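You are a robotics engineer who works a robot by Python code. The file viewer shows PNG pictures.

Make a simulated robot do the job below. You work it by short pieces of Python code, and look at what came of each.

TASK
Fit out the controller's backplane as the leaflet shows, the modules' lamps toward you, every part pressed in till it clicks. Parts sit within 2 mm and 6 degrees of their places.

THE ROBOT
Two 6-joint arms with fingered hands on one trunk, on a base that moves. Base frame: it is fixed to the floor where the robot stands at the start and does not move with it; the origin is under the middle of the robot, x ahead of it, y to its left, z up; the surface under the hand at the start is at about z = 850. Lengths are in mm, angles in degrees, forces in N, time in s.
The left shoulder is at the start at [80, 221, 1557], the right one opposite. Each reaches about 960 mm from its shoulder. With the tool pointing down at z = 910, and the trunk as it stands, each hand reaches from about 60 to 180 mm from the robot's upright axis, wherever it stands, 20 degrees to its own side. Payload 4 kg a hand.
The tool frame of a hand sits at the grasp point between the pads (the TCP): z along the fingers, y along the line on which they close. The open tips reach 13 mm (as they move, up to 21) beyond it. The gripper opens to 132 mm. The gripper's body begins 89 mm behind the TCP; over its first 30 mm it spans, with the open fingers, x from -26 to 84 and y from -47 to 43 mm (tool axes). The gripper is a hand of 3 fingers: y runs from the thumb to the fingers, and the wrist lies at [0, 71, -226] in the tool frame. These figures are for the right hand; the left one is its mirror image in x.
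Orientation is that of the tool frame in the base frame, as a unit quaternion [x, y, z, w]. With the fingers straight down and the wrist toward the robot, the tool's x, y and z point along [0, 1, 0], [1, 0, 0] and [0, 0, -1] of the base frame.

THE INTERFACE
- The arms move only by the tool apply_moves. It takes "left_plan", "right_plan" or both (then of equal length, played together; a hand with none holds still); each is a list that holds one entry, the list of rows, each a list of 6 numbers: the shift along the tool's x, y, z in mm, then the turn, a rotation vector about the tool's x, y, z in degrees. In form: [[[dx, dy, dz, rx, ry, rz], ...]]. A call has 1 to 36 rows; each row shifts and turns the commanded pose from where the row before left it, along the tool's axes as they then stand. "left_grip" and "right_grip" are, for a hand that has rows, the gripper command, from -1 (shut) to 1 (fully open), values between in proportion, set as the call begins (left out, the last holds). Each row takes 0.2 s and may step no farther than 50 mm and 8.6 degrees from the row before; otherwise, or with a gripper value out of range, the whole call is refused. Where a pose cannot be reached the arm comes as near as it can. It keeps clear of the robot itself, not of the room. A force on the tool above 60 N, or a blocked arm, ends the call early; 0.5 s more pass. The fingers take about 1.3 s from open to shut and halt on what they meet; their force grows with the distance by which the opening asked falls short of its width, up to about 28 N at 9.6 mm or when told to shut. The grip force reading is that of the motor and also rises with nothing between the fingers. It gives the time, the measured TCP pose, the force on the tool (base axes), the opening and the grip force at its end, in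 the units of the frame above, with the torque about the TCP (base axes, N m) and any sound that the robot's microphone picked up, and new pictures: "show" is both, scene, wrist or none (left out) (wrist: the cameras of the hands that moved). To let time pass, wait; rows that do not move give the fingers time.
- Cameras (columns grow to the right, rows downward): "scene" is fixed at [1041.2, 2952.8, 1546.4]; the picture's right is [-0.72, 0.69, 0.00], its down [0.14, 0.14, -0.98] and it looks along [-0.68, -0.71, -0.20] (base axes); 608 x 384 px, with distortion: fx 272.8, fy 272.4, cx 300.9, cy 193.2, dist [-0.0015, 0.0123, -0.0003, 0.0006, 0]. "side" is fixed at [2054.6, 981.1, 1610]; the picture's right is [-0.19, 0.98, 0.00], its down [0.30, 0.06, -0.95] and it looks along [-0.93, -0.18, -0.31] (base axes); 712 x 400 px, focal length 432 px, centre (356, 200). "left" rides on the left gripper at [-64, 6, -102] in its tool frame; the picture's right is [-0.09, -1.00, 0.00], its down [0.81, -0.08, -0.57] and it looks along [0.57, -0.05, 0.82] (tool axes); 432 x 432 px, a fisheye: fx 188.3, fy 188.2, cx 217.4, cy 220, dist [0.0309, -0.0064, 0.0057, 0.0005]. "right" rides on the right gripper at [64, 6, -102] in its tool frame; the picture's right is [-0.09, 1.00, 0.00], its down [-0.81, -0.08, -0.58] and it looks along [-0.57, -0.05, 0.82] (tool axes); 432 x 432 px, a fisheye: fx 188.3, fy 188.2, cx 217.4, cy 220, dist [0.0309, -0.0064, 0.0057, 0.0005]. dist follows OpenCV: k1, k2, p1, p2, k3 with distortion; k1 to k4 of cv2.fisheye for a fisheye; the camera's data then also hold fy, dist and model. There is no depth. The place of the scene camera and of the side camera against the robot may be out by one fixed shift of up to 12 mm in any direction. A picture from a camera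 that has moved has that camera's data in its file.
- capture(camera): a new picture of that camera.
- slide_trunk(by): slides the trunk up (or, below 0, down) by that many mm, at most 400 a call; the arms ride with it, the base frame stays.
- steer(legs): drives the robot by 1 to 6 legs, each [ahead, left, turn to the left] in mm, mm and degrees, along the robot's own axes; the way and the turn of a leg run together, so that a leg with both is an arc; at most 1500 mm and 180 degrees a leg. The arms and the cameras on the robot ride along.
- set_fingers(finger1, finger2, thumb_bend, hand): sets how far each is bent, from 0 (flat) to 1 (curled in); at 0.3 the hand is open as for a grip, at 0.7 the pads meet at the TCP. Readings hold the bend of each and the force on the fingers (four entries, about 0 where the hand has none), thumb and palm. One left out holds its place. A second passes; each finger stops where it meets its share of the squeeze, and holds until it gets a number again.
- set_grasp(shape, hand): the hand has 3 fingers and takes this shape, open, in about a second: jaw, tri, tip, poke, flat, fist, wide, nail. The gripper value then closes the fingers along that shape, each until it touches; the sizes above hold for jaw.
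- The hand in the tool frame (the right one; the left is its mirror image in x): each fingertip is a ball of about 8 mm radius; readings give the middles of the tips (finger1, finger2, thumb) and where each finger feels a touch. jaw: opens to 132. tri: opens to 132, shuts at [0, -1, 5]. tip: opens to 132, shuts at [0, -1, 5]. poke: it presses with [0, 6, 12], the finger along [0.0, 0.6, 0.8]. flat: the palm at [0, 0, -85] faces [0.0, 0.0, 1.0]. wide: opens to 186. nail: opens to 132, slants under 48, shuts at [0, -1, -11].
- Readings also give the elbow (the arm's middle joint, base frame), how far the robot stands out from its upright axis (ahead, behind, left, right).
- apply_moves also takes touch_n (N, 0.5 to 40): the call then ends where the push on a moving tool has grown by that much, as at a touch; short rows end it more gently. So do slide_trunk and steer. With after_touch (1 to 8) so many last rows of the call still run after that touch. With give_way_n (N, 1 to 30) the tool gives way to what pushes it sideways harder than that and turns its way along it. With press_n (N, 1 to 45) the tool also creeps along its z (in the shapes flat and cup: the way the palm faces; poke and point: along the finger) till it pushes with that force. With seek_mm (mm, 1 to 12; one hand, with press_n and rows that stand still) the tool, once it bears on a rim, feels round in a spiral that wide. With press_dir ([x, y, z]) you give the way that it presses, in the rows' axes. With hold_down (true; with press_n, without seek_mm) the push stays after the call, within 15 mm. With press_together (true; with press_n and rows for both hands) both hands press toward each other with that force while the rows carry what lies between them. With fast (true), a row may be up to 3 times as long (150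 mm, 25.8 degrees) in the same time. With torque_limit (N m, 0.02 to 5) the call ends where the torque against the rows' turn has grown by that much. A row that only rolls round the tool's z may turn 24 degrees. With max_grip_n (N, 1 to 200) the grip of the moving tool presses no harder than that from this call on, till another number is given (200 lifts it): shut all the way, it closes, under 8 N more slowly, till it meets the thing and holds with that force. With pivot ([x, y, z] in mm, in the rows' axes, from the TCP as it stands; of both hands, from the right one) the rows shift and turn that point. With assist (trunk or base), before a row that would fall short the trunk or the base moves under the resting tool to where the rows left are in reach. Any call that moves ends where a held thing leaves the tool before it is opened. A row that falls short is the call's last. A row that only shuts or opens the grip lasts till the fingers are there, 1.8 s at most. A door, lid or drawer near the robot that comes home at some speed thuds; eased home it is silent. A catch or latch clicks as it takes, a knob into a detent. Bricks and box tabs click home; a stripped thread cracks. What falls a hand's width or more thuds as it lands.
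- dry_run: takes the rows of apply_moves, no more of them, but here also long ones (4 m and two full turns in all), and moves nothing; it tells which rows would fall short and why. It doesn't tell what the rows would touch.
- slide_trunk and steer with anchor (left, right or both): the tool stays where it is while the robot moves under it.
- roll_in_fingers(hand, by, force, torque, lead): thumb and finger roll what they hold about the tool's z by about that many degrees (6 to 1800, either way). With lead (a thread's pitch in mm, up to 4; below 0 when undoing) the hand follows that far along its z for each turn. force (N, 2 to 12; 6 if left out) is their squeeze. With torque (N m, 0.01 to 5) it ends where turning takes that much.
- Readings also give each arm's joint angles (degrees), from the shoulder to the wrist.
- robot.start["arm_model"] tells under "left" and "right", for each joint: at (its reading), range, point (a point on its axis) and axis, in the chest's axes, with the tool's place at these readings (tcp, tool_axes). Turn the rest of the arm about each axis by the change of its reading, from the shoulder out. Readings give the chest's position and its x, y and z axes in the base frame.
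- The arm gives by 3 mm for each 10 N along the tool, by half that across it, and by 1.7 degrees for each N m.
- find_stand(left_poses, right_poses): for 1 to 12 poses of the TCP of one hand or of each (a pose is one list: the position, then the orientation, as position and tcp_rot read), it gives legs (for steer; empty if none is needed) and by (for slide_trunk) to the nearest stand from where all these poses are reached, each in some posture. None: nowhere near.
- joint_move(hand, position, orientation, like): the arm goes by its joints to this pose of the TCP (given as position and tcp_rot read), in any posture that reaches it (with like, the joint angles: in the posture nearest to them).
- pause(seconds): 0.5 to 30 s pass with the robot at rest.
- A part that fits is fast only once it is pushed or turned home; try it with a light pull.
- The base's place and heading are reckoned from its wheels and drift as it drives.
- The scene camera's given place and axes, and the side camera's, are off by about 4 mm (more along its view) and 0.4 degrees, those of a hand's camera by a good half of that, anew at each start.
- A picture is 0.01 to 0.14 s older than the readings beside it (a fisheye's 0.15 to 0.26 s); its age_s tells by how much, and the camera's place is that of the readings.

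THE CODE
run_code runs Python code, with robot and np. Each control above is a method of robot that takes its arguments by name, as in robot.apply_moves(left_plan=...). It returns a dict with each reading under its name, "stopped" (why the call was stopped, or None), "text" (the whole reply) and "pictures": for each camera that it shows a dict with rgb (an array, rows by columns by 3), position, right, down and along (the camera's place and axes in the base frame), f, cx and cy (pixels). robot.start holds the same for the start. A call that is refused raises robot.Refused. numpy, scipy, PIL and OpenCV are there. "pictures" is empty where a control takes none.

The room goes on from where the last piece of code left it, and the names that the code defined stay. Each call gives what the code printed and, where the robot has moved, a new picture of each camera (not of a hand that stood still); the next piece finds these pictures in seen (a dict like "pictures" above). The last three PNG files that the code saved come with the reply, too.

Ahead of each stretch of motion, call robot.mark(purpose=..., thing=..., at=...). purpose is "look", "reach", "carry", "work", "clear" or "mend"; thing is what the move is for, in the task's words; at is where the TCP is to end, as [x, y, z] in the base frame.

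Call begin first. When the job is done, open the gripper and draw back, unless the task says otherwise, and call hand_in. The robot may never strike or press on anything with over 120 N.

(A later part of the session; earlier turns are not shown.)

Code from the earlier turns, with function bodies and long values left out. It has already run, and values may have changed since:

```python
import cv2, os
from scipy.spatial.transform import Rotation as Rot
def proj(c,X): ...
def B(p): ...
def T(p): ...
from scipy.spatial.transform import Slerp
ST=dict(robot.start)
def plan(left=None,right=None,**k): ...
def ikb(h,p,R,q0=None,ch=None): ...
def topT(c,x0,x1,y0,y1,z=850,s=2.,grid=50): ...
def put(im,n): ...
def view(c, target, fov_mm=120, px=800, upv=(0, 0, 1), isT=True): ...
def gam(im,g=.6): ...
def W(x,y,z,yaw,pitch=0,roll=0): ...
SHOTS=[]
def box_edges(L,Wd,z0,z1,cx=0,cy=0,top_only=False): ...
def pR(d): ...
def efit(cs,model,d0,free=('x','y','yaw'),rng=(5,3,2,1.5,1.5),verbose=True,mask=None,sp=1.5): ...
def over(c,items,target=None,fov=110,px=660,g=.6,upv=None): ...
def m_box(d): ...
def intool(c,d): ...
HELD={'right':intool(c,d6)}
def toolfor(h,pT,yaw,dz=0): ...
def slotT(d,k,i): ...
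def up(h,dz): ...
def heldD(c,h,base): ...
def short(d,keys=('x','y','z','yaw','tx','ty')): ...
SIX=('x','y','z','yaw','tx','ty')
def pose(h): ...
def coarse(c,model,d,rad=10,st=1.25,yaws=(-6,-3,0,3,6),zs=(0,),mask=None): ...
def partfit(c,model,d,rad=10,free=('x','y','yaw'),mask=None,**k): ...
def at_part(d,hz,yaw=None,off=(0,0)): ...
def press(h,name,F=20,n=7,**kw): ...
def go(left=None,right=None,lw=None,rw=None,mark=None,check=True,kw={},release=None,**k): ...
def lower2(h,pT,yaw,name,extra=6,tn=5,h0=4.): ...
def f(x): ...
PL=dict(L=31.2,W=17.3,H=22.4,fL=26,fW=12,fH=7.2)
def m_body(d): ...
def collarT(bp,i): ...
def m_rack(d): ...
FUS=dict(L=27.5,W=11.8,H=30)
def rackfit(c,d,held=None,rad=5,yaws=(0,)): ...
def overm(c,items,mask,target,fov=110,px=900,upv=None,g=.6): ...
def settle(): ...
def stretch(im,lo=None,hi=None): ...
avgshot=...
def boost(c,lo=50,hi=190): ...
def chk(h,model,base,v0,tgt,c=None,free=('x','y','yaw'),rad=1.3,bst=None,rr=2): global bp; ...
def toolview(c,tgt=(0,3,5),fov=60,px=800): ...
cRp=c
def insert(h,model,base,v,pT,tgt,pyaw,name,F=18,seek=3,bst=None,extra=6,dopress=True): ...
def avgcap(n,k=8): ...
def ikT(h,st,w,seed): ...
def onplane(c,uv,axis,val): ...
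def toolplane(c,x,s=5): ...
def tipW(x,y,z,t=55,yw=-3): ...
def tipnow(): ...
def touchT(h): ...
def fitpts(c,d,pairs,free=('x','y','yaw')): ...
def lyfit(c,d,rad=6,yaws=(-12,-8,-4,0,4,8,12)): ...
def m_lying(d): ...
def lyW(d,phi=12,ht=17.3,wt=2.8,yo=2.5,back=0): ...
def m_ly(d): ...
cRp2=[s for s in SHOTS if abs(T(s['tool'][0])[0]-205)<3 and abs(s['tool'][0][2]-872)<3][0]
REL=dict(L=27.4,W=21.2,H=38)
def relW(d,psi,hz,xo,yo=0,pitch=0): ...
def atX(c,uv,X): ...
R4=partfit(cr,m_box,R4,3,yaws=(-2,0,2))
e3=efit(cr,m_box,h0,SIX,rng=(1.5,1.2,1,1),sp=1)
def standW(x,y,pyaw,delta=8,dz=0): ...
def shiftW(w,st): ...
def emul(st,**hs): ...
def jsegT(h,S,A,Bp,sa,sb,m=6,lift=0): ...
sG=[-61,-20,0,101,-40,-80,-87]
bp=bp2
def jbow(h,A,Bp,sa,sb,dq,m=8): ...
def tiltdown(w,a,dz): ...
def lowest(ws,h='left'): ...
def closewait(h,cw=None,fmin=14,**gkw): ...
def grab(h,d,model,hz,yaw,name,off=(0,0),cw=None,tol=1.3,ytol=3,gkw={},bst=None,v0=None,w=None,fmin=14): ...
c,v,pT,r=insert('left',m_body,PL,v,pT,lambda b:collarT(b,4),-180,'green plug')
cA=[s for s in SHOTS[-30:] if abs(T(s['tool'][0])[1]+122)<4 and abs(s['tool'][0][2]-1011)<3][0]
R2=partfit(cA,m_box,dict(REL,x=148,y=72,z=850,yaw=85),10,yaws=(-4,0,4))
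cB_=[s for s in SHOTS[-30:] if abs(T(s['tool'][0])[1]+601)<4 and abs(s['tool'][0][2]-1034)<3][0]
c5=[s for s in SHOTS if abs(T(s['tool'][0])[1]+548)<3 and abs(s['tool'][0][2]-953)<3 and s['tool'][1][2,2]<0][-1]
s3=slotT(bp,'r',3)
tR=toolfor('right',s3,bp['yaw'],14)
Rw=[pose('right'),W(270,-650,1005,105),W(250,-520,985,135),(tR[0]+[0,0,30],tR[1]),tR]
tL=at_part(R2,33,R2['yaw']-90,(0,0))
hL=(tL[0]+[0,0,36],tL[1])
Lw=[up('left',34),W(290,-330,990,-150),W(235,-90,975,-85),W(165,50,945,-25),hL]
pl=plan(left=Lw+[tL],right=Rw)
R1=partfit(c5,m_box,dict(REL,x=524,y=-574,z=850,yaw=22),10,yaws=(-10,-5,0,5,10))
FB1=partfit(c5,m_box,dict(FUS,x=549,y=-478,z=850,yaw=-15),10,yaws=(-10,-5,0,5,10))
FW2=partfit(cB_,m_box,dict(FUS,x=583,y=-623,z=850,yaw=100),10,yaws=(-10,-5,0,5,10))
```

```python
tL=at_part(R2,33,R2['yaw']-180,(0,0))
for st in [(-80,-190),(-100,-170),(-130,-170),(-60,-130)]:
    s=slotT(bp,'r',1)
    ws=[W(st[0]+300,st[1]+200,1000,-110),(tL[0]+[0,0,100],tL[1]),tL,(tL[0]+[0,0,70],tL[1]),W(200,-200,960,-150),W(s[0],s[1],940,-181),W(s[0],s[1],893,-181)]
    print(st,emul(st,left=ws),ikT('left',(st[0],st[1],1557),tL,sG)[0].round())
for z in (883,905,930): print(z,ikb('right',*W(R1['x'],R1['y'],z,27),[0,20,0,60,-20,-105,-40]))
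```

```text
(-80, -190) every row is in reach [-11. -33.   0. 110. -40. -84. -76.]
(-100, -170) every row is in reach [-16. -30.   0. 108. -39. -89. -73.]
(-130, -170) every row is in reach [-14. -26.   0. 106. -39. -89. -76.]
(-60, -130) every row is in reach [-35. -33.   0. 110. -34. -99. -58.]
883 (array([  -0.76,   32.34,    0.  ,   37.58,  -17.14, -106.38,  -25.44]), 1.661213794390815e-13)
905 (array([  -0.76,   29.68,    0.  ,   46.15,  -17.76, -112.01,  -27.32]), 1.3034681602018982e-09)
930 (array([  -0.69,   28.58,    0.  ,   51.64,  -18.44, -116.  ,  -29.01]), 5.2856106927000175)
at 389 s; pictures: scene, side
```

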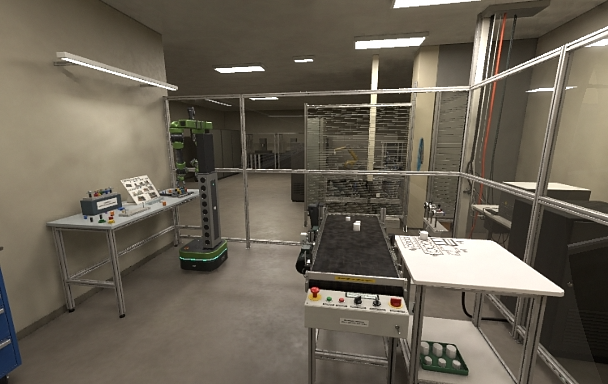

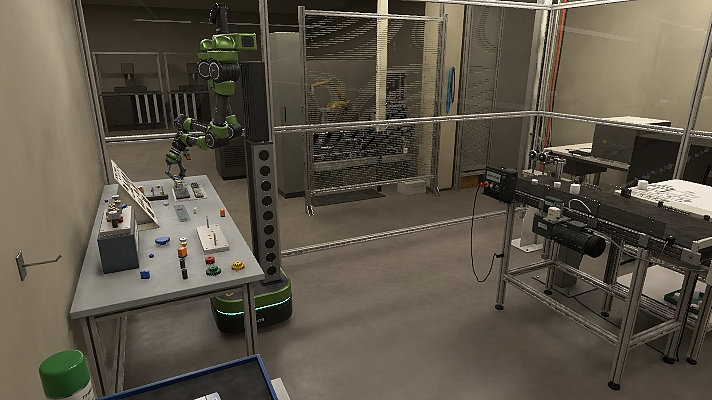

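```python
r=go(left=[up('left',34)],lw=46,release='left',mark=('clear','green plug'),step=15)
tR=toolfor('right',s3,bp['yaw'],14)
Lw=[W(290,-380,992,-155),W(235,-170,985,-115),W(196,-70,975,-95)]
Rw=[W(262,-690,1012,92),W(262,-580,1000,120),(tR[0]+B([0,-25,55]),Slerp([0,1],Rot.from_matrix([W(0,0,0,120)[1],tR[1]]))(.8).as_matrix()),(tR[0]+[0,0,15],tR[1]),tR]
r=go(left=Lw,right=Rw,mark=('carry','orange relay'))
if r:
    settle();settle();cr=avgshot('right',4);print(ST['right_fingertips'],ST['right_finger forces'])
    def chk6(h,model,base,tgt,c=None,rr=3,free=SIX,bst=None,fov=110):
        global bp
        c=c or avgshot(h,4);h0=heldD(c,h,base);cb=boost(c,*bst) if bst else c
        hd=efit(cb,model,coarse(cb,model,h0,1.2,st=.6,yaws=(-2,0,2)),free,rng=(1.5,1.2,1,1),verbose=False,sp=1);HELD[h]=intool(c,hd);print('held',short(hd),HELD[h][0])
        bp,mk=rackfit(c,bp,hd,rr);pT=tgt(bp);print('to go',pT-[hd['x'],hd['y'],hd['z']],'dyaw',(bp['yaw']-hd['yaw']+90)%180-90)
        put(overm(c,[(m_rack,bp),(model,hd)],mk,pT+[5,0,10],fov=fov,px=1000),'a.png');return c,hd,pT
    c,hd,pT=chk6('right',m_box,REL,lambda b:slotT(b,'r',3),cr,rr=4)
```

```text
t 391.0 stopped None
left T [ 310.29 -501.38  969.4 ] yaw -167.1 z [-0.02  0.   -1.  ] F [-0.28 -0.04  0.2 ] tq [-0.01  0.01 -0.02] w 46.3 g 0.0
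right T [ 214.98 -770.52 1014.9 ] yaw 80.0 z [-0.   -0.01 -1.  ] F [-0.8  0.1 -0.6] tq [ 0.01 -0.01  0.04] w 15.3 g 28.0
t 394.9 stopped None
left T [194.51 -70.2  971.  ] yaw -95.1 z [ 0.01 -0.   -1.  ] F [-0.18 -0.24 -0.3 ] tq [ 0.02 -0.    0.02] w 46.3 g 0.0
right T [ 214.12 -428.44  919.1 ] yaw 158.4 z [-0.08 -0.01 -1.  ] F [ 0.06 -0.92 -0.1 ] tq [ 0.02 -0.01  0.  ] w 15.4 g 27.6
[[12.2, 20.6, 4.3], [-12.3, 1.1, 3.9], [-0.2, -16.4, 2.6]] [21.8, 3.6, 0.1, 0.1, 21.7, 0.0]
held {'x': 210.05, 'y': -431.73, 'z': 885.34, 'yaw': -2.12, 'tx': 1.52, 'ty': 1.27} [ 3.17  0.25 34.1 ]
rack {'x': 296.35, 'y': -441.2, 'z': 875.43, 'yaw': -0.91}
to go [ -0.6   -3.09 -13.61] dyaw 1.2151296898174166
at 396 s; pictures: scene, right, left, side, a.png
```

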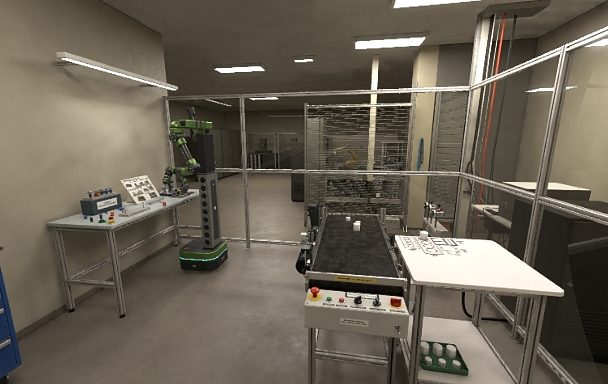

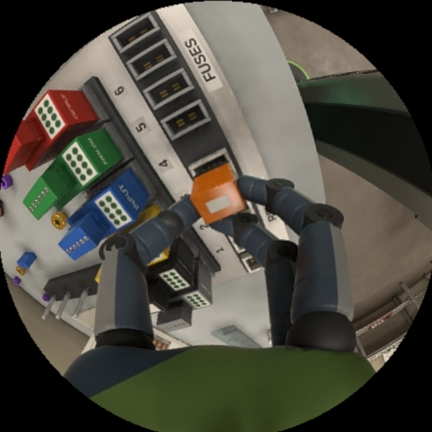

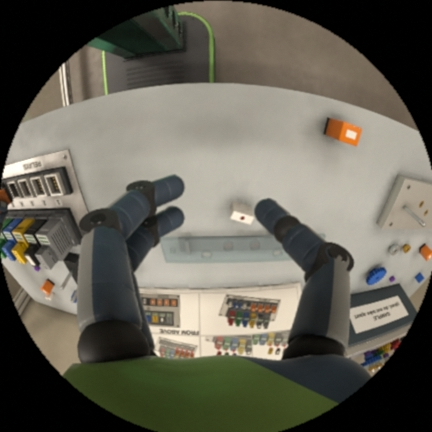

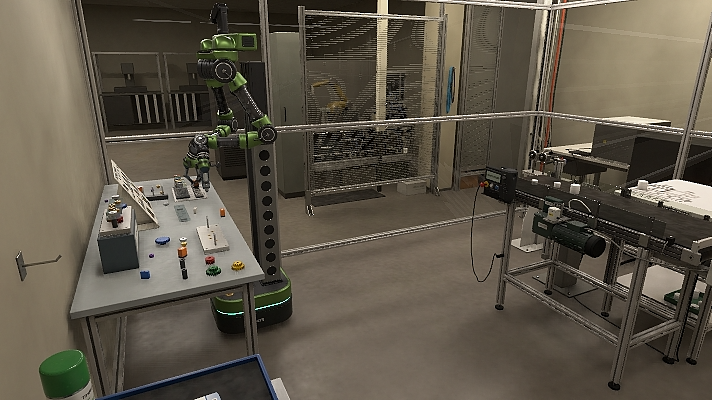

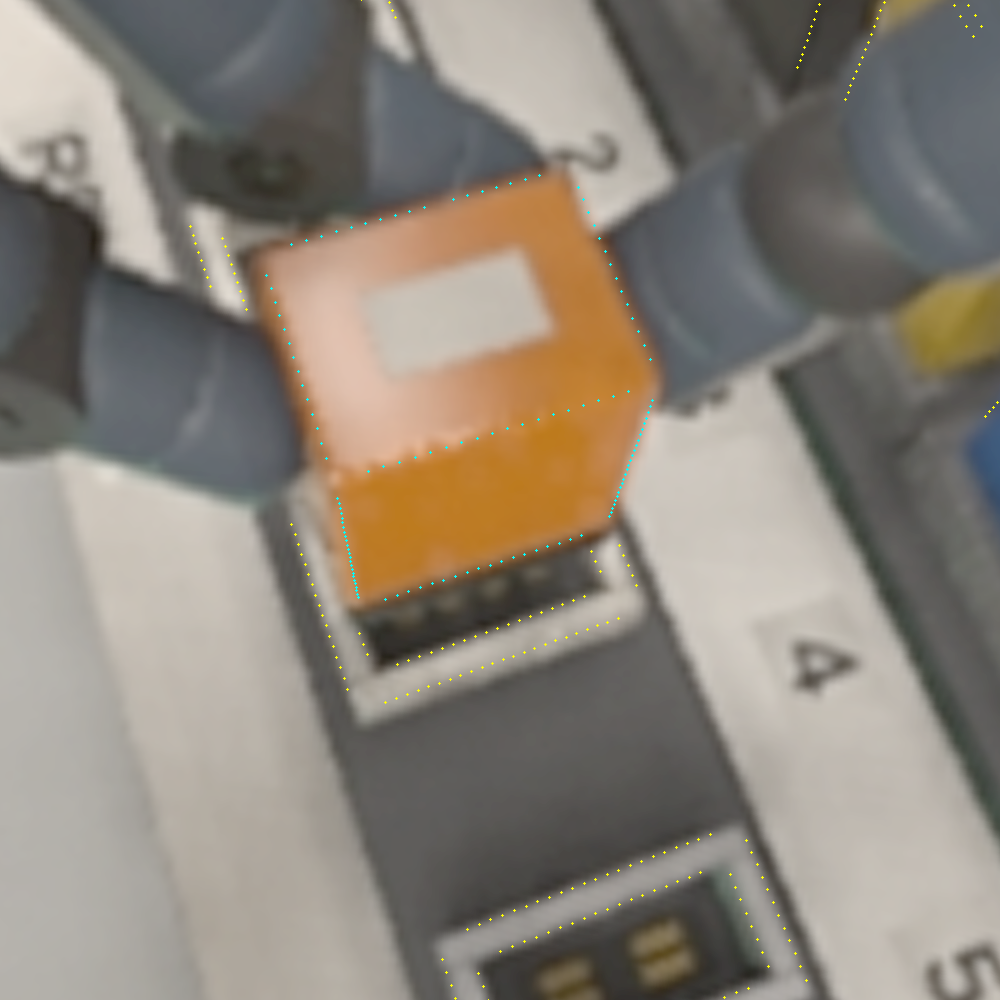

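```python
def m_cap(d): return box_edges(d['L'],d['W'],d['b'],d['H'])
def orange(c):
    im=c['rgb'].astype(float);o=np.clip((im[...,0]-im[...,2])*2.0,0,255);g=im.mean(-1)
    return dict(c,rgb=np.stack([o,o*.8+g*.4,g],-1).clip(0,255).astype(np.uint8))
S4=[s for s in SHOTS if abs(T(s['tool'][0])[1]-189)<3 and abs(T(s['tool'][0])[0]-702)<3 and s['tool'][0][2]<930]
print([(T(s['tool'][0]).round(1),s['tips'][0][1]) for s in S4])
def m_capb(d): return box_edges(d['L'],d['W'],d['b'],d['H'])
cs=[S4[0],S4[1]]
e=efit(cs,m_box,dict(R4,**REL),('x','y','yaw','L','W','H'),rng=(1.3,1,1),sp=1)
vv=view(S4[1],[697,189.7,862],50,900,upv=(0,0,1));im=gam(vv['rgb'],.7).copy()
p,R=pR(e)
for z,col in ((0,(255,255,0)),(3,(0,255,255)),(6,(255,0,255))):
    for t in np.linspace(-1,1,30):
        for q in ([t*e['L']/2,-e['W']/2,z],[t*e['L']/2,e['W']/2,z]):
            u=proj(vv,B(p+R@np.array(q))[None])[0];cv2.circle(im,(int(u[0]),int(u[1])),1,col,-1)
put(im,'a.png')
e_=efit([cRp,cRp2],m_box,dict(REL,x=152.4,y=66.4,z=850,yaw=84.5),('x','y','yaw','L','W','H'),rng=(1.3,1,1),sp=1)
```

```text
[(array([700.9, 189.5, 913.5]), np.float64(30.1)), (array([701.6, 189.1, 883.5]), np.float64(30.1)), (array([701.6, 189.1, 883.5]), np.float64(20.5))]
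{'L': 27.54, 'W': 21.27, 'H': 37.95, 'x': 696.85, 'y': 189.63, 'z': 850.0, 'yaw': -49.62} n 402 med 0.19
{'L': 26.97, 'W': 21.12, 'H': 38.65, 'x': 152.39, 'y': 66.42, 'z': 850.0, 'yaw': 84.41} n 337 med 0.17
at 396 s; pictures: a.png
```

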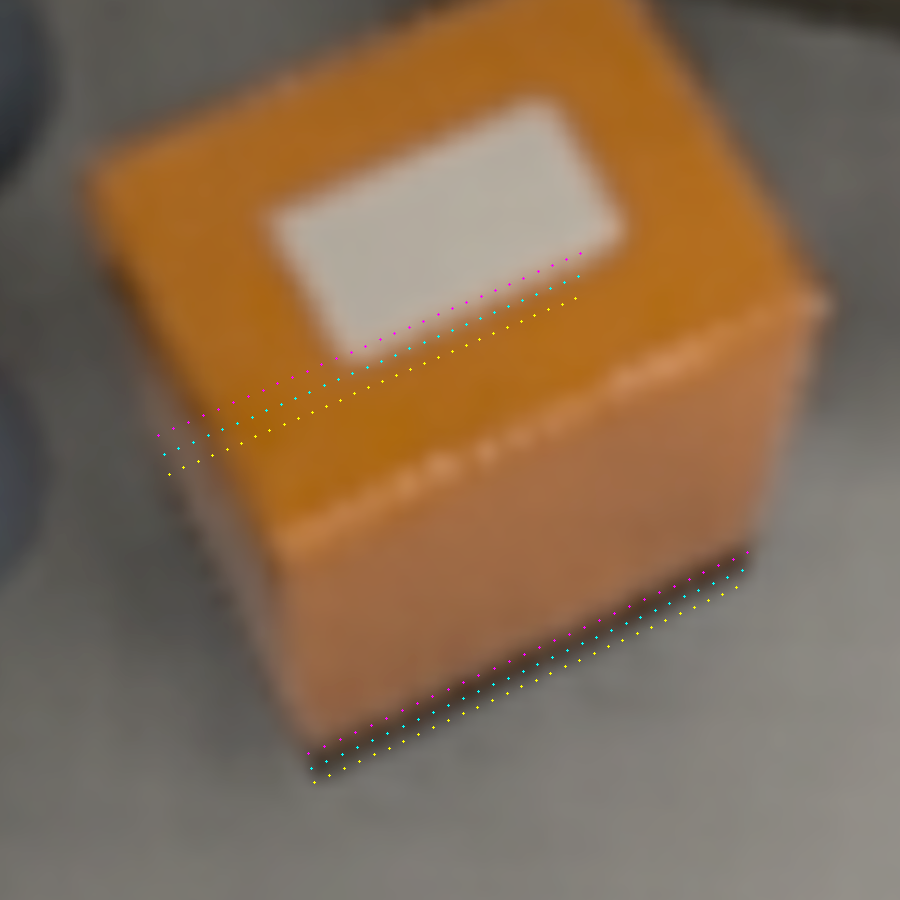

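```python
REL=dict(L=27.4,W=21.2,H=38,b=6)
HELD['right']=intool(SHOTS[[i for i,s in enumerate(SHOTS) if abs(T(s['tool'][0])[0]-485)<3 and abs(s['tool'][0][2]-1033)<3][-1]],e3)
c,hd,pT=chk6('right',m_cap,REL,lambda b:slotT(b,'r',3),c,rr=2)
print(HELD['right'])
```

```text
held {'x': 208.98, 'y': -433.88, 'z': 885.91, 'yaw': -0.6, 'tx': -1.57, 'ty': 2.64} [ 5.58  0.49 33.63]
rack {'x': 296.36, 'y': -441.21, 'z': 875.45, 'yaw': -0.92}
to go [  0.48  -0.94 -14.16] dyaw -0.32013764650598375
(array([ 5.58,  0.49, 33.63]), array([[-0.36, -0.93, -0.01],
       [-0.93,  0.36,  0.04],
       [-0.03,  0.02, -1.  ]]))
at 396 s; pictures: a.png
```

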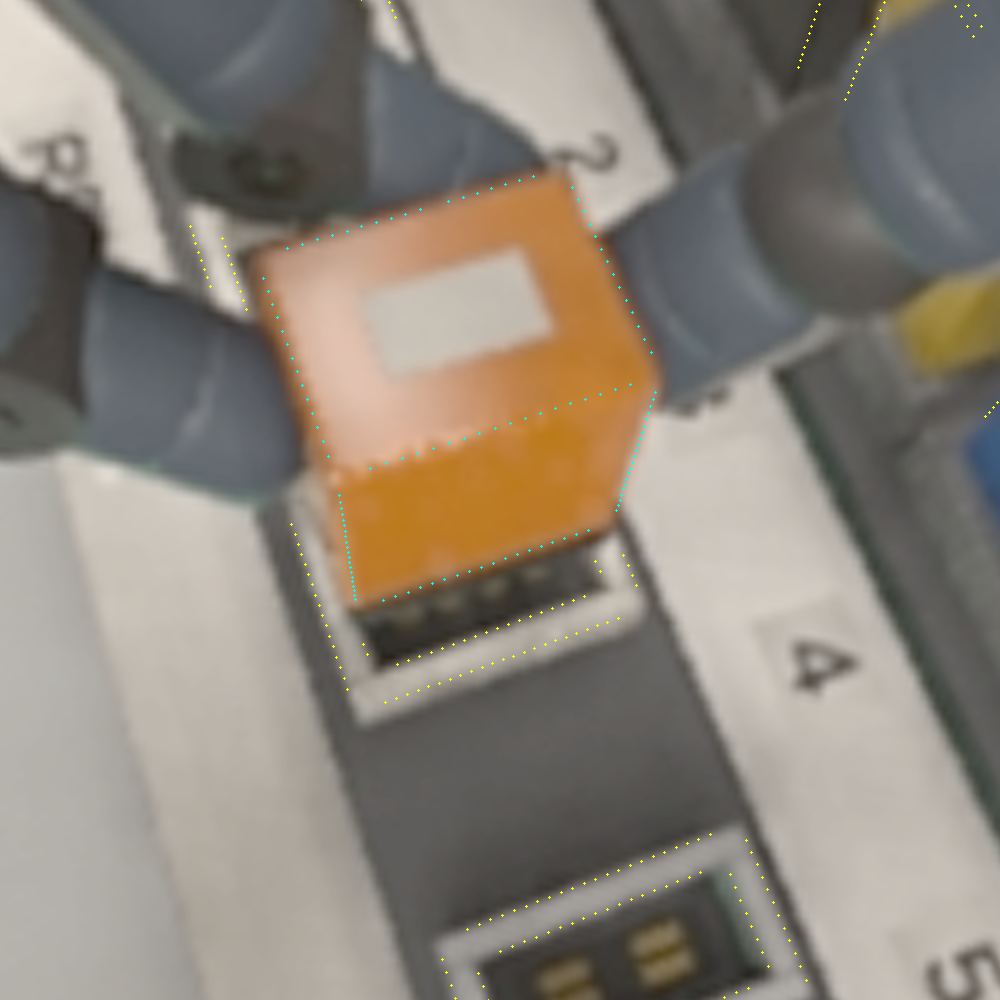

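```python
cE=SHOTS[[i for i,s in enumerate(SHOTS) if abs(T(s['tool'][0])[0]-485)<3 and abs(s['tool'][0][2]-1033)<3][-1]]
H1=intool(cE,e3);H2=HELD['right']
HELD['right']=(np.array([5.2,.3,33.]),Rot.from_matrix([H1[1],H2[1],H2[1]]).mean().as_matrix())
c,hd,pT=chk6('right',m_cap,REL,lambda b:slotT(b,'r',3),c,rr=1,free=('x','y','yaw'))
r=lower2('right',pT,bp['yaw'],'orange relay',extra=6,tn=4,h0=3)
settle();c,hd,pT=chk6('right',m_cap,REL,lambda b:slotT(b,'r',3),rr=2,free=('x','y','yaw'),fov=80)
```

```text
held {'x': 209.39, 'y': -433.97, 'z': 886.51, 'yaw': -1.02, 'tx': -1.13, 'ty': 1.71} [ 5.53  0.12 33.  ]
rack {'x': 296.36, 'y': -441.21, 'z': 875.45, 'yaw': -0.91}
to go [  0.06  -0.85 -14.76] dyaw 0.1093053349148505
t 398.1 stopped stopped in row 7 (right hand): the force on the tool changed by as much as was asked; the commanded pose now lies on the row's line, as far along as the tool got
left T [194.77 -70.52 970.3 ] yaw -95.1 z [ 0.01 -0.   -1.  ] F [0.66 0.38 0.1 ] tq [-0.01 -0.01  0.03] w 46.3 g 0.1
right T [ 214.08 -428.66  902.1 ] yaw 159.2 z [-0.04  0.02 -1.  ] F [ 3.14  0.52 -2.  ] tq [ 0.02 -0.06  0.  ] w 15.4 g 27.8
  >> stopped in row 7 (right hand): the force on the tool changed by as much as was asked; the commanded pose now lies on the row's line, as far along as the tool got
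went down 17.1 of gap 14.8
held {'x': 209.93, 'y': -433.45, 'z': 869.39, 'yaw': 0.72, 'tx': 0.29, 'ty': -0.2} [ 5.66  0.25 33.  ]
rack {'x': 296.28, 'y': -439.89, 'z': 875.26, 'yaw': -0.88}
to go [-0.56 -0.11  2.16] dyaw -1.6022667027415878
at 399 s; pictures: scene, right, side, a.png
```

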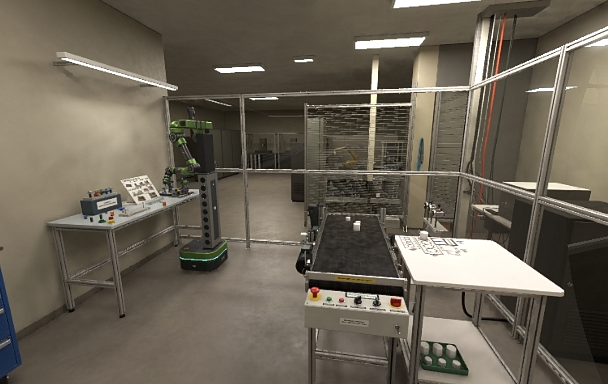

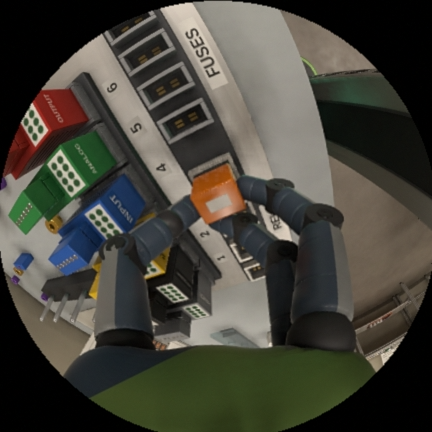

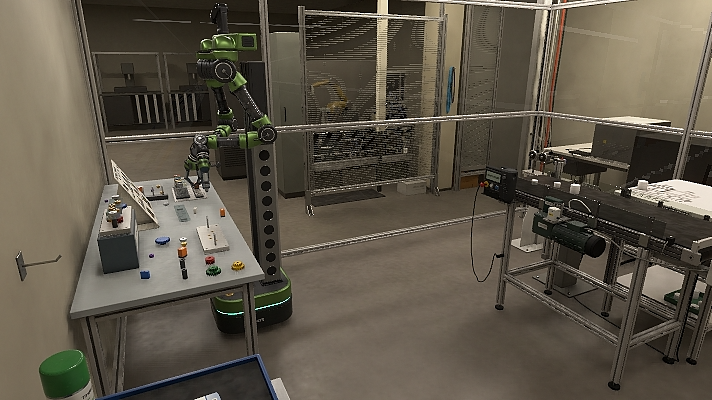

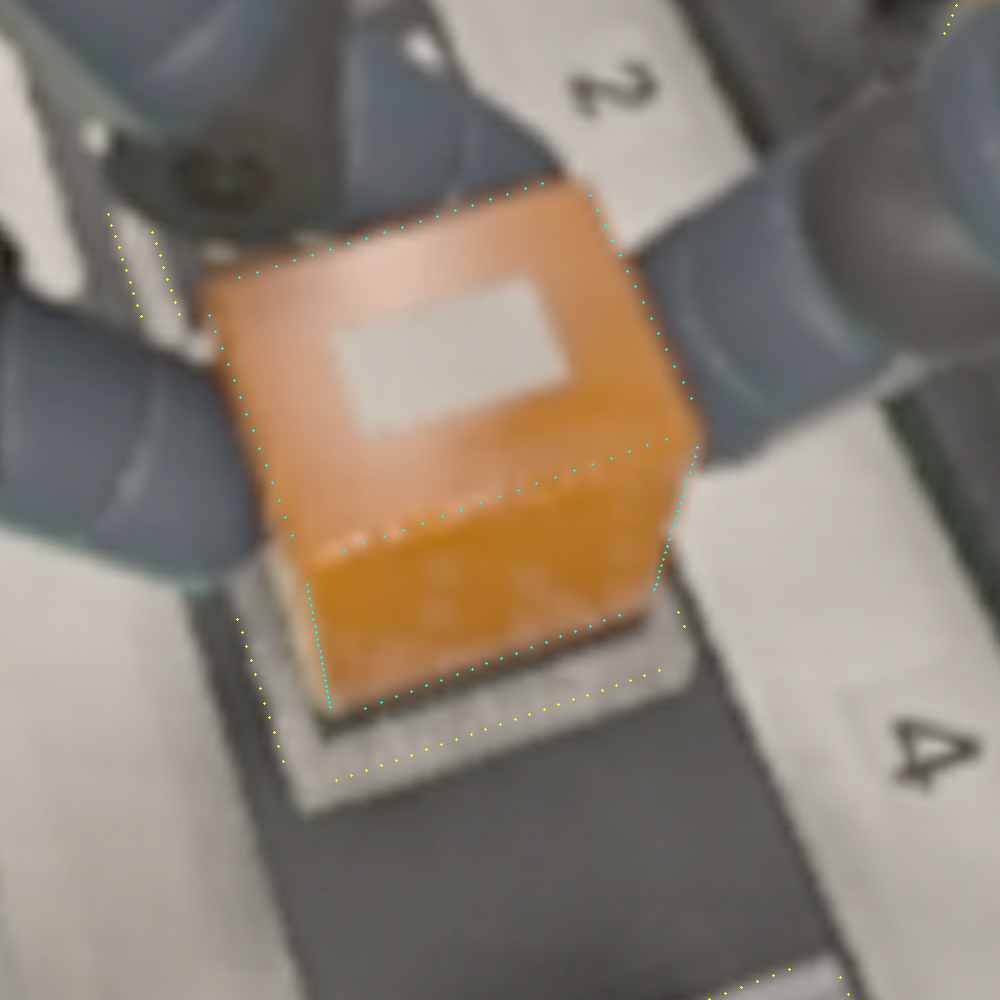

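```python
r=press('right','orange relay',F=22,n=7)
print(ST['right_fingertips'],ST['right_finger forces'])
c,hd,pT=chk6('right',m_cap,REL,lambda b:slotT(b,'r',3),rr=2,free=('x','y','yaw'),fov=80)
```

```text
t 400.6 stopped None
left T [195.38 -68.86 970.5 ] yaw -95.1 z [ 0.01 -0.   -1.  ] F [ 0.3 -0.1 -0.5] tq [-0.03 -0.02 -0.05] w 46.3 g 0.0
right T [ 215.16 -428.72  893.5 ] yaw 159.3 z [-0.04  0.02 -1.  ] F [ 3.94 -1.08 18.5 ] tq [-0.09  0.1   0.09] w 18.3 g 27.8
  >> heard: snap
sank 8.8 [2.36, -2.08, 12.96]
[[12.0, 21.7, 3.0], [-12.1, -0.6, 1.7], [0.5, -15.0, 1.3]] [19.4, 9.2, 0.1, 0.0, 29.3, 0.0]
held {'x': 211.49, 'y': -433.33, 'z': 860.29, 'yaw': -1.33, 'tx': 0.2, 'ty': -0.28} [ 5.47  0.35 33.01]
rack {'x': 297.16, 'y': -440.12, 'z': 874.64, 'yaw': -0.67}
to go [-1.27 -0.78 10.65] dyaw 0.6627814447933673
at 401 s; pictures: scene, right, side, a.png
```

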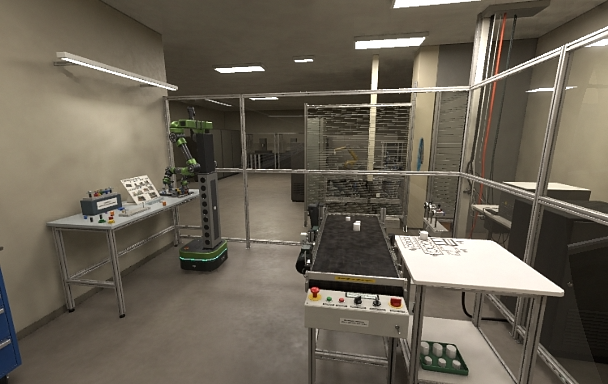

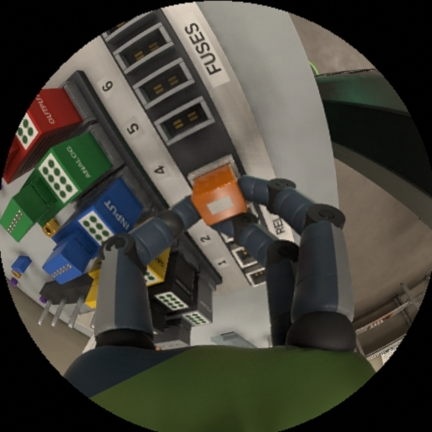

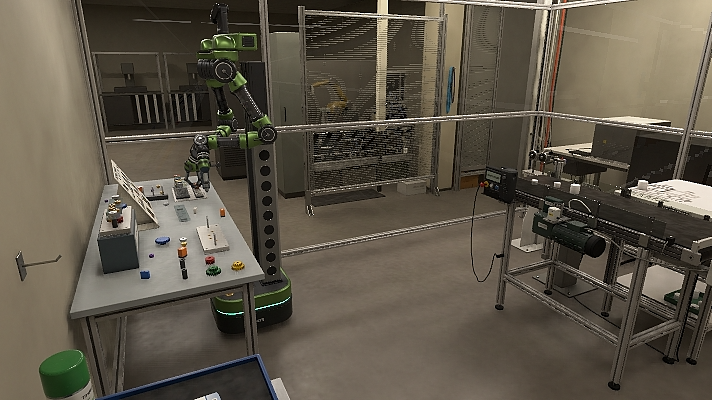

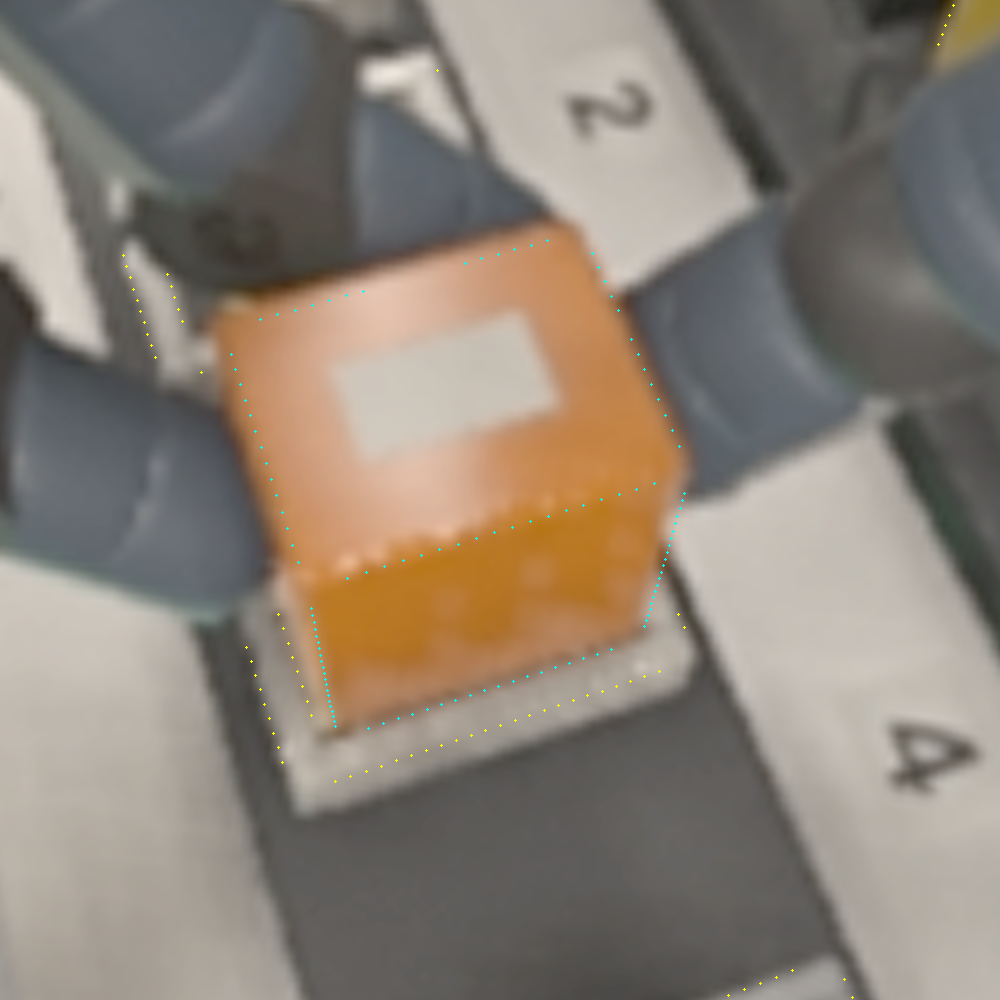

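```python
RELAYS=[3]
r=go(right=[up('right',42)],rw=46,release='right',mark=('clear','orange relay'),step=15)
R1=dict(REL,x=516.7,y=-568,z=850,yaw=26.7)
r=go(right=[W(235,-465,985,140),W(330,-530,995,100),W(450,-565,960,58),W(R1['x'],R1['y'],915,29)],mark=('reach','orange relay'))
if r:
    settle();cr=avgshot('right',3)
    R1=partfit(cr,m_cap,R1,8,yaws=(-6,-3,0,3,6));print(intool(cr,R1)[0])
    put(over(cr,[(m_cap,R1)],fov=100,px=700),'a.png');cR1=cr
```

```text
t 403.0 stopped None
left T [195.64 -69.18 970.9 ] yaw -95.1 z [ 0.01 -0.   -1.  ] F [-0.36 -0.48  0.4 ] tq [-0.02 -0.02 -0.01] w 46.3 g 0.1
right T [ 215.64 -430.08  936.1 ] yaw 159.1 z [-0.05  0.01 -1.  ] F [ 0.36 -0.52  0.2 ] tq [ 0.01 -0.01  0.01] w 45.7 g 0.0
NOT MOVED right hand would fall short: row 14, 15, 16, 17, 18 (row 14: joint 5 at its end (1 is at the shoulder); short by 10.0 mm and 4.0 degrees; another posture of the arm reaches the last pose; with assist the robot looks for a place from which the rows are in reach)
right fingertips at the last pose, as now bent (base frame): [[-114.0, -756.0, 910.0], [-124.0, -778.0, 910.0], [-177.0, -741.0, 911.0]]
at 403 s; pictures: scene, right, side
```

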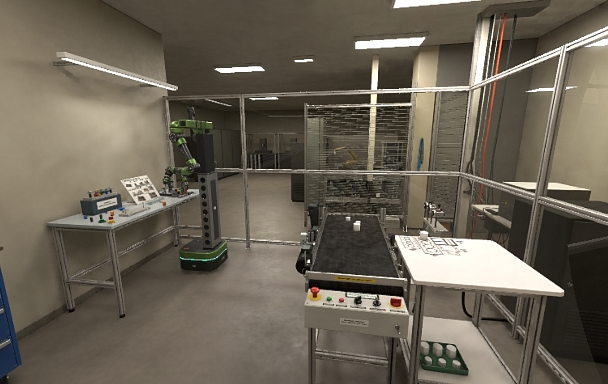

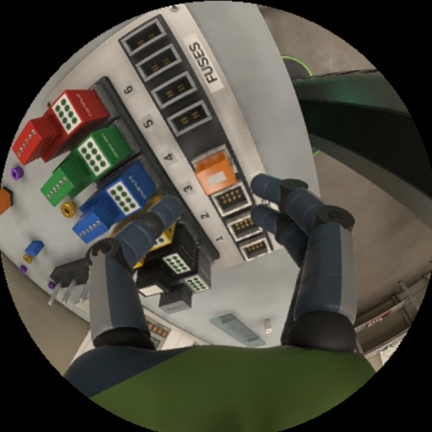

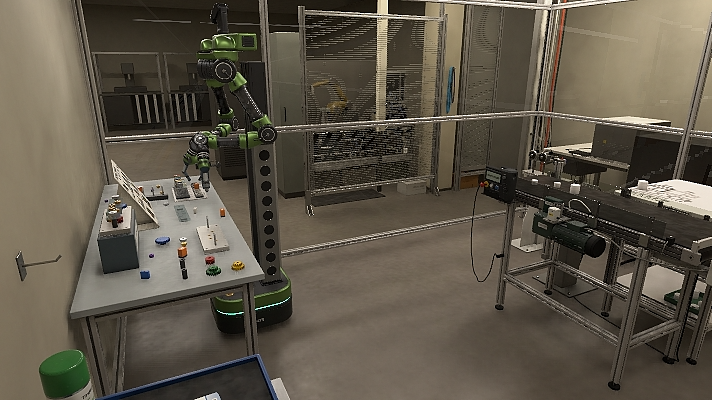

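```python
r=go(right=[W(235,-465,985,140),W(330,-530,995,100,4),W(450,-565,955,62,9),W(R1['x'],R1['y'],915,29,4)],mark=('reach','orange relay'))
if r:
    settle();cr=avgshot('right',3)
    R1=partfit(cr,m_cap,R1,8,yaws=(-6,-3,0,3,6));print(intool(cr,R1)[0])
    put(over(cr,[(m_cap,R1)],fov=100,px=700),'a.png');cR1=cr
```

```text
t 407.9 stopped None
left T [196.67 -69.82 970.3 ] yaw -95.1 z [ 0.01 -0.   -1.  ] F [-0.36  0.02  0.6 ] tq [-0.02  0.01  0.03] w 46.3 g 0.0
right T [ 514.59 -568.17  913.6 ] yaw 28.8 z [ 0.07 -0.   -1.  ] F [-0.72  0.54  0.2 ] tq [-0.01  0.01  0.  ] w 45.7 g 0.1
fit {'x': 515.11, 'y': -566.63, 'z': 850.0, 'yaw': 27.58}
[ 3.5  -2.39 64.55]
at 408 s; pictures: scene, right, side, a.png
```

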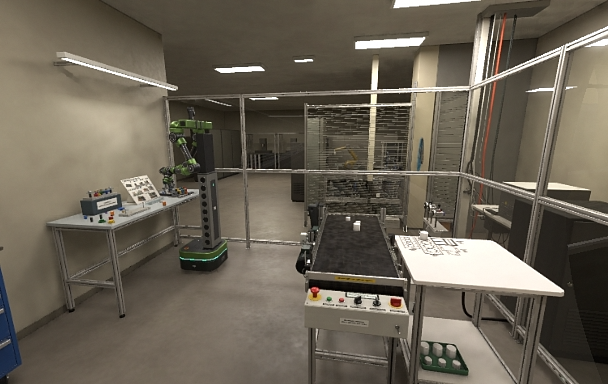

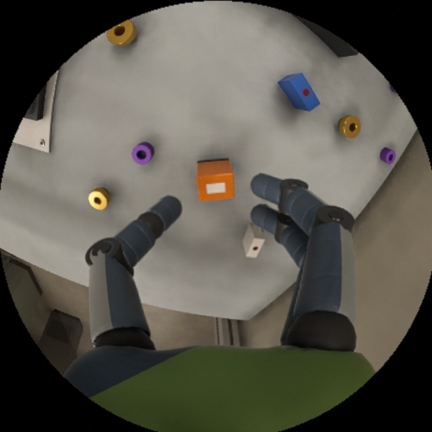

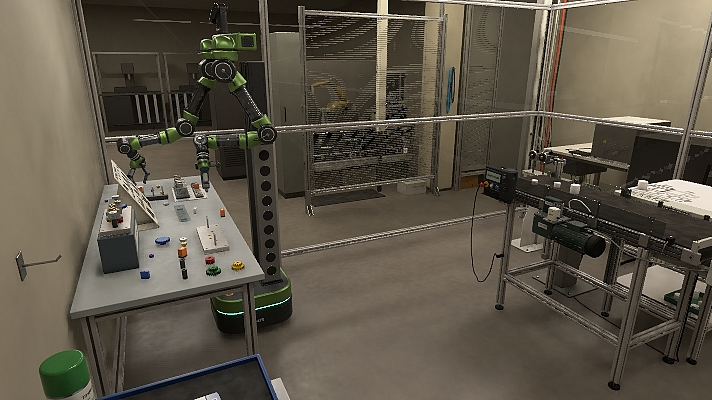

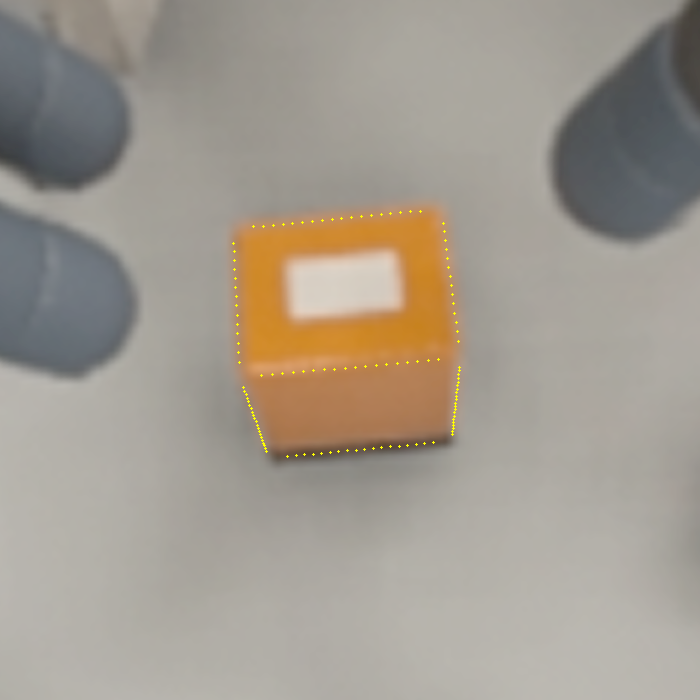

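```python
c,v,R1=grab('right',R1,m_cap,33,R1['yaw'],'orange relay',off=(0,.5),tol=1.0,v0=[0,1,None,-90,0,0])
```

```text
t 410.2 stopped None
left T [196.81 -69.8  970.2 ] yaw -95.1 z [ 0.01 -0.   -1.  ] F [-0.24  0.18  0.5 ] tq [-0.02  0.02  0.  ] w 46.3 g 0.2
right T [ 516.11 -566.81  884.7 ] yaw 27.6 z [ 0.    0.01 -1.  ] F [-0.92  0.44 -0.3 ] tq [ 0.02 -0.01  0.01] w 45.7 g 0.1
fit {'x': 514.87, 'y': -567.85, 'z': 850.0, 'yaw': 28.57}
before closing [-0.25 -1.08 34.44]
t 412.2 stopped None
left T [196.67 -69.82 970.3 ] yaw -95.1 z [ 0.01 -0.   -1.  ] F [-0.32 -0.26 -0.3 ] tq [-0.01 -0.01 -0.01] w 46.3 g 0.2
right T [ 516.13 -566.95  884.7 ] yaw 27.6 z [ 0.    0.01 -1.  ] F [-0.42  0.44 -1.  ] tq [0.04 0.03 0.01] w 24.5 g 28.0
[[11.8, 21.2, 5.2], [-11.9, 21.0, 5.4], [0.0, -17.8, 2.6]] [12.5, 14.0, 0.1, 0.0, 26.5, 0.0] [[11.7, 16.1, 5.5], [-10.5, 16.1, 4.8], [0.2, -12.4, 2.7]]
[[11.8, 21.2, 5.2], [-11.9, 21.0, 5.4], [0.0, -17.8, 2.6]] [12.8, 14.1, 0.1, 0.0, 27.1, 0.0] [[11.3, 15.9, 4.6], [-9.9, 15.7, 4.7], [-0.5, -11.5, 3.4]]
in tool [  1.04   2.09  32.44 -88.21   0.     0.  ] {}
at 413 s; pictures: scene, right, side, a.png
```

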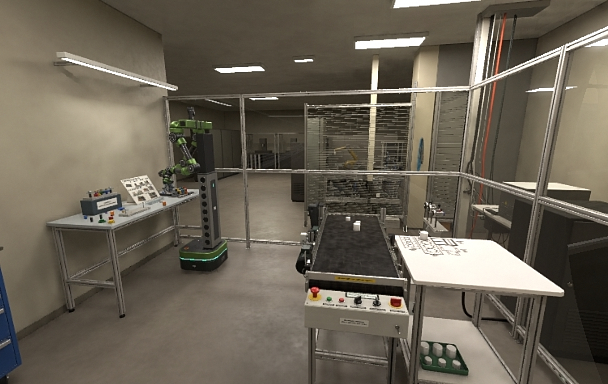

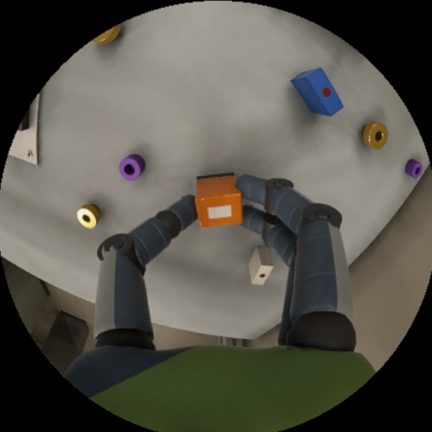

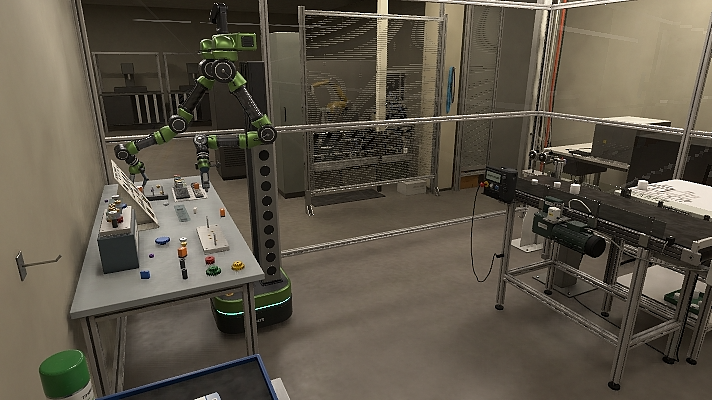

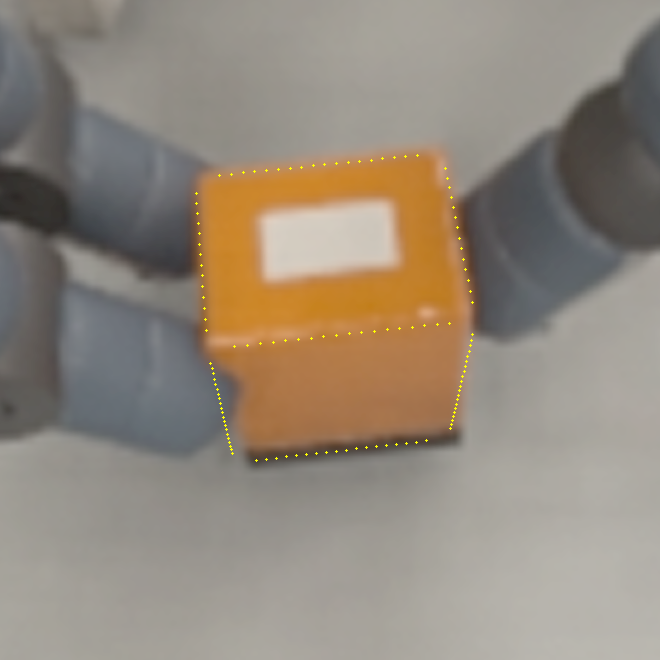

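```python
def m_rel2(d): return box_edges(d['L'],d['W'],0,d['H'])+[e for e in box_edges(d['L'],d['W'],d['b'],d['H']) if abs(e[0][2]-d['b'])<.01 and abs(e[1][2]-d['b'])<.01]
def showheld(c,d):
    ph,Rh=intool(c,d);print('   in tool',ph.round(1),'up axis',Rh[:,2].round(3),'long axis',Rh[:,0].round(3))
h0=heldD(c,'right',REL);c=avgshot('right',6)
for nm,cc,mm,dz in (('box',c,m_box,3),('cap/orange',orange(c),m_cap,0),('cap',c,m_cap,3),('both',c,m_rel2,3)):
    e=efit(cc,mm,dict(h0,z=h0['z']+dz*.5,y=h0['y']-dz*.2),SIX,rng=(1.5,1.2,1,1),sp=1,verbose=False);print(nm,short(e));showheld(c,e)
put(over(c,[(m_rel2,e)],fov=70,px=900),'a.png')
FB1=partfit(cR1,m_box,dict(FUS,x=546,y=-470,z=850,yaw=-20),8,yaws=(-6,-3,0,3,6))
FB1b=efit([cR1,c],m_box,FB1,('x','y','yaw','L','W','H'),rng=(2,1.3,1,1),sp=1)
put(np.hstack([over(cR1,[(m_box,FB1b)],fov=60,upv=(0,0,1)),over(c,[(m_box,FB1b)],fov=60,upv=(0,0,1))]),'b.png')
```

```text
box {'x': 516.09, 'y': -567.3, 'z': 852.23, 'yaw': 28.36, 'tx': 0.68, 'ty': 2.69}
   in tool [-0.2  0.2 32.1] up axis [-0.01  0.05 -1.  ] long axis [0.01 1.   0.05]
cap/orange {'x': 515.71, 'y': -566.71, 'z': 854.18, 'yaw': 27.86, 'tx': -2.27, 'ty': 2.98}
   in tool [ 0.5  0.2 30.2] up axis [ 0.04  0.06 -1.  ] long axis [0.   1.   0.06]
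cap {'x': 516.2, 'y': -566.82, 'z': 852.39, 'yaw': 28.35, 'tx': 1.02, 'ty': 2.16}
   in tool [ 0.1  0.5 32. ] up axis [-0.01  0.04 -1.  ] long axis [0.01 1.   0.04]
both {'x': 516.01, 'y': -567.19, 'z': 852.3, 'yaw': 28.19, 'tx': 0.75, 'ty': 2.71}
   in tool [-0.1  0.2 32. ] up axis [-0.01  0.05 -1.  ] long axis [0.01 1.   0.05]
fit {'x': 545.0, 'y': -472.84, 'z': 850.0, 'yaw': -25.26}
{'L': 28.18, 'W': 12.03, 'H': 26.78, 'x': 546.39, 'y': -471.97, 'z': 850.0, 'yaw': -25.45} n 373 med 0.17
at 413 s; pictures: a.png, b.png
```

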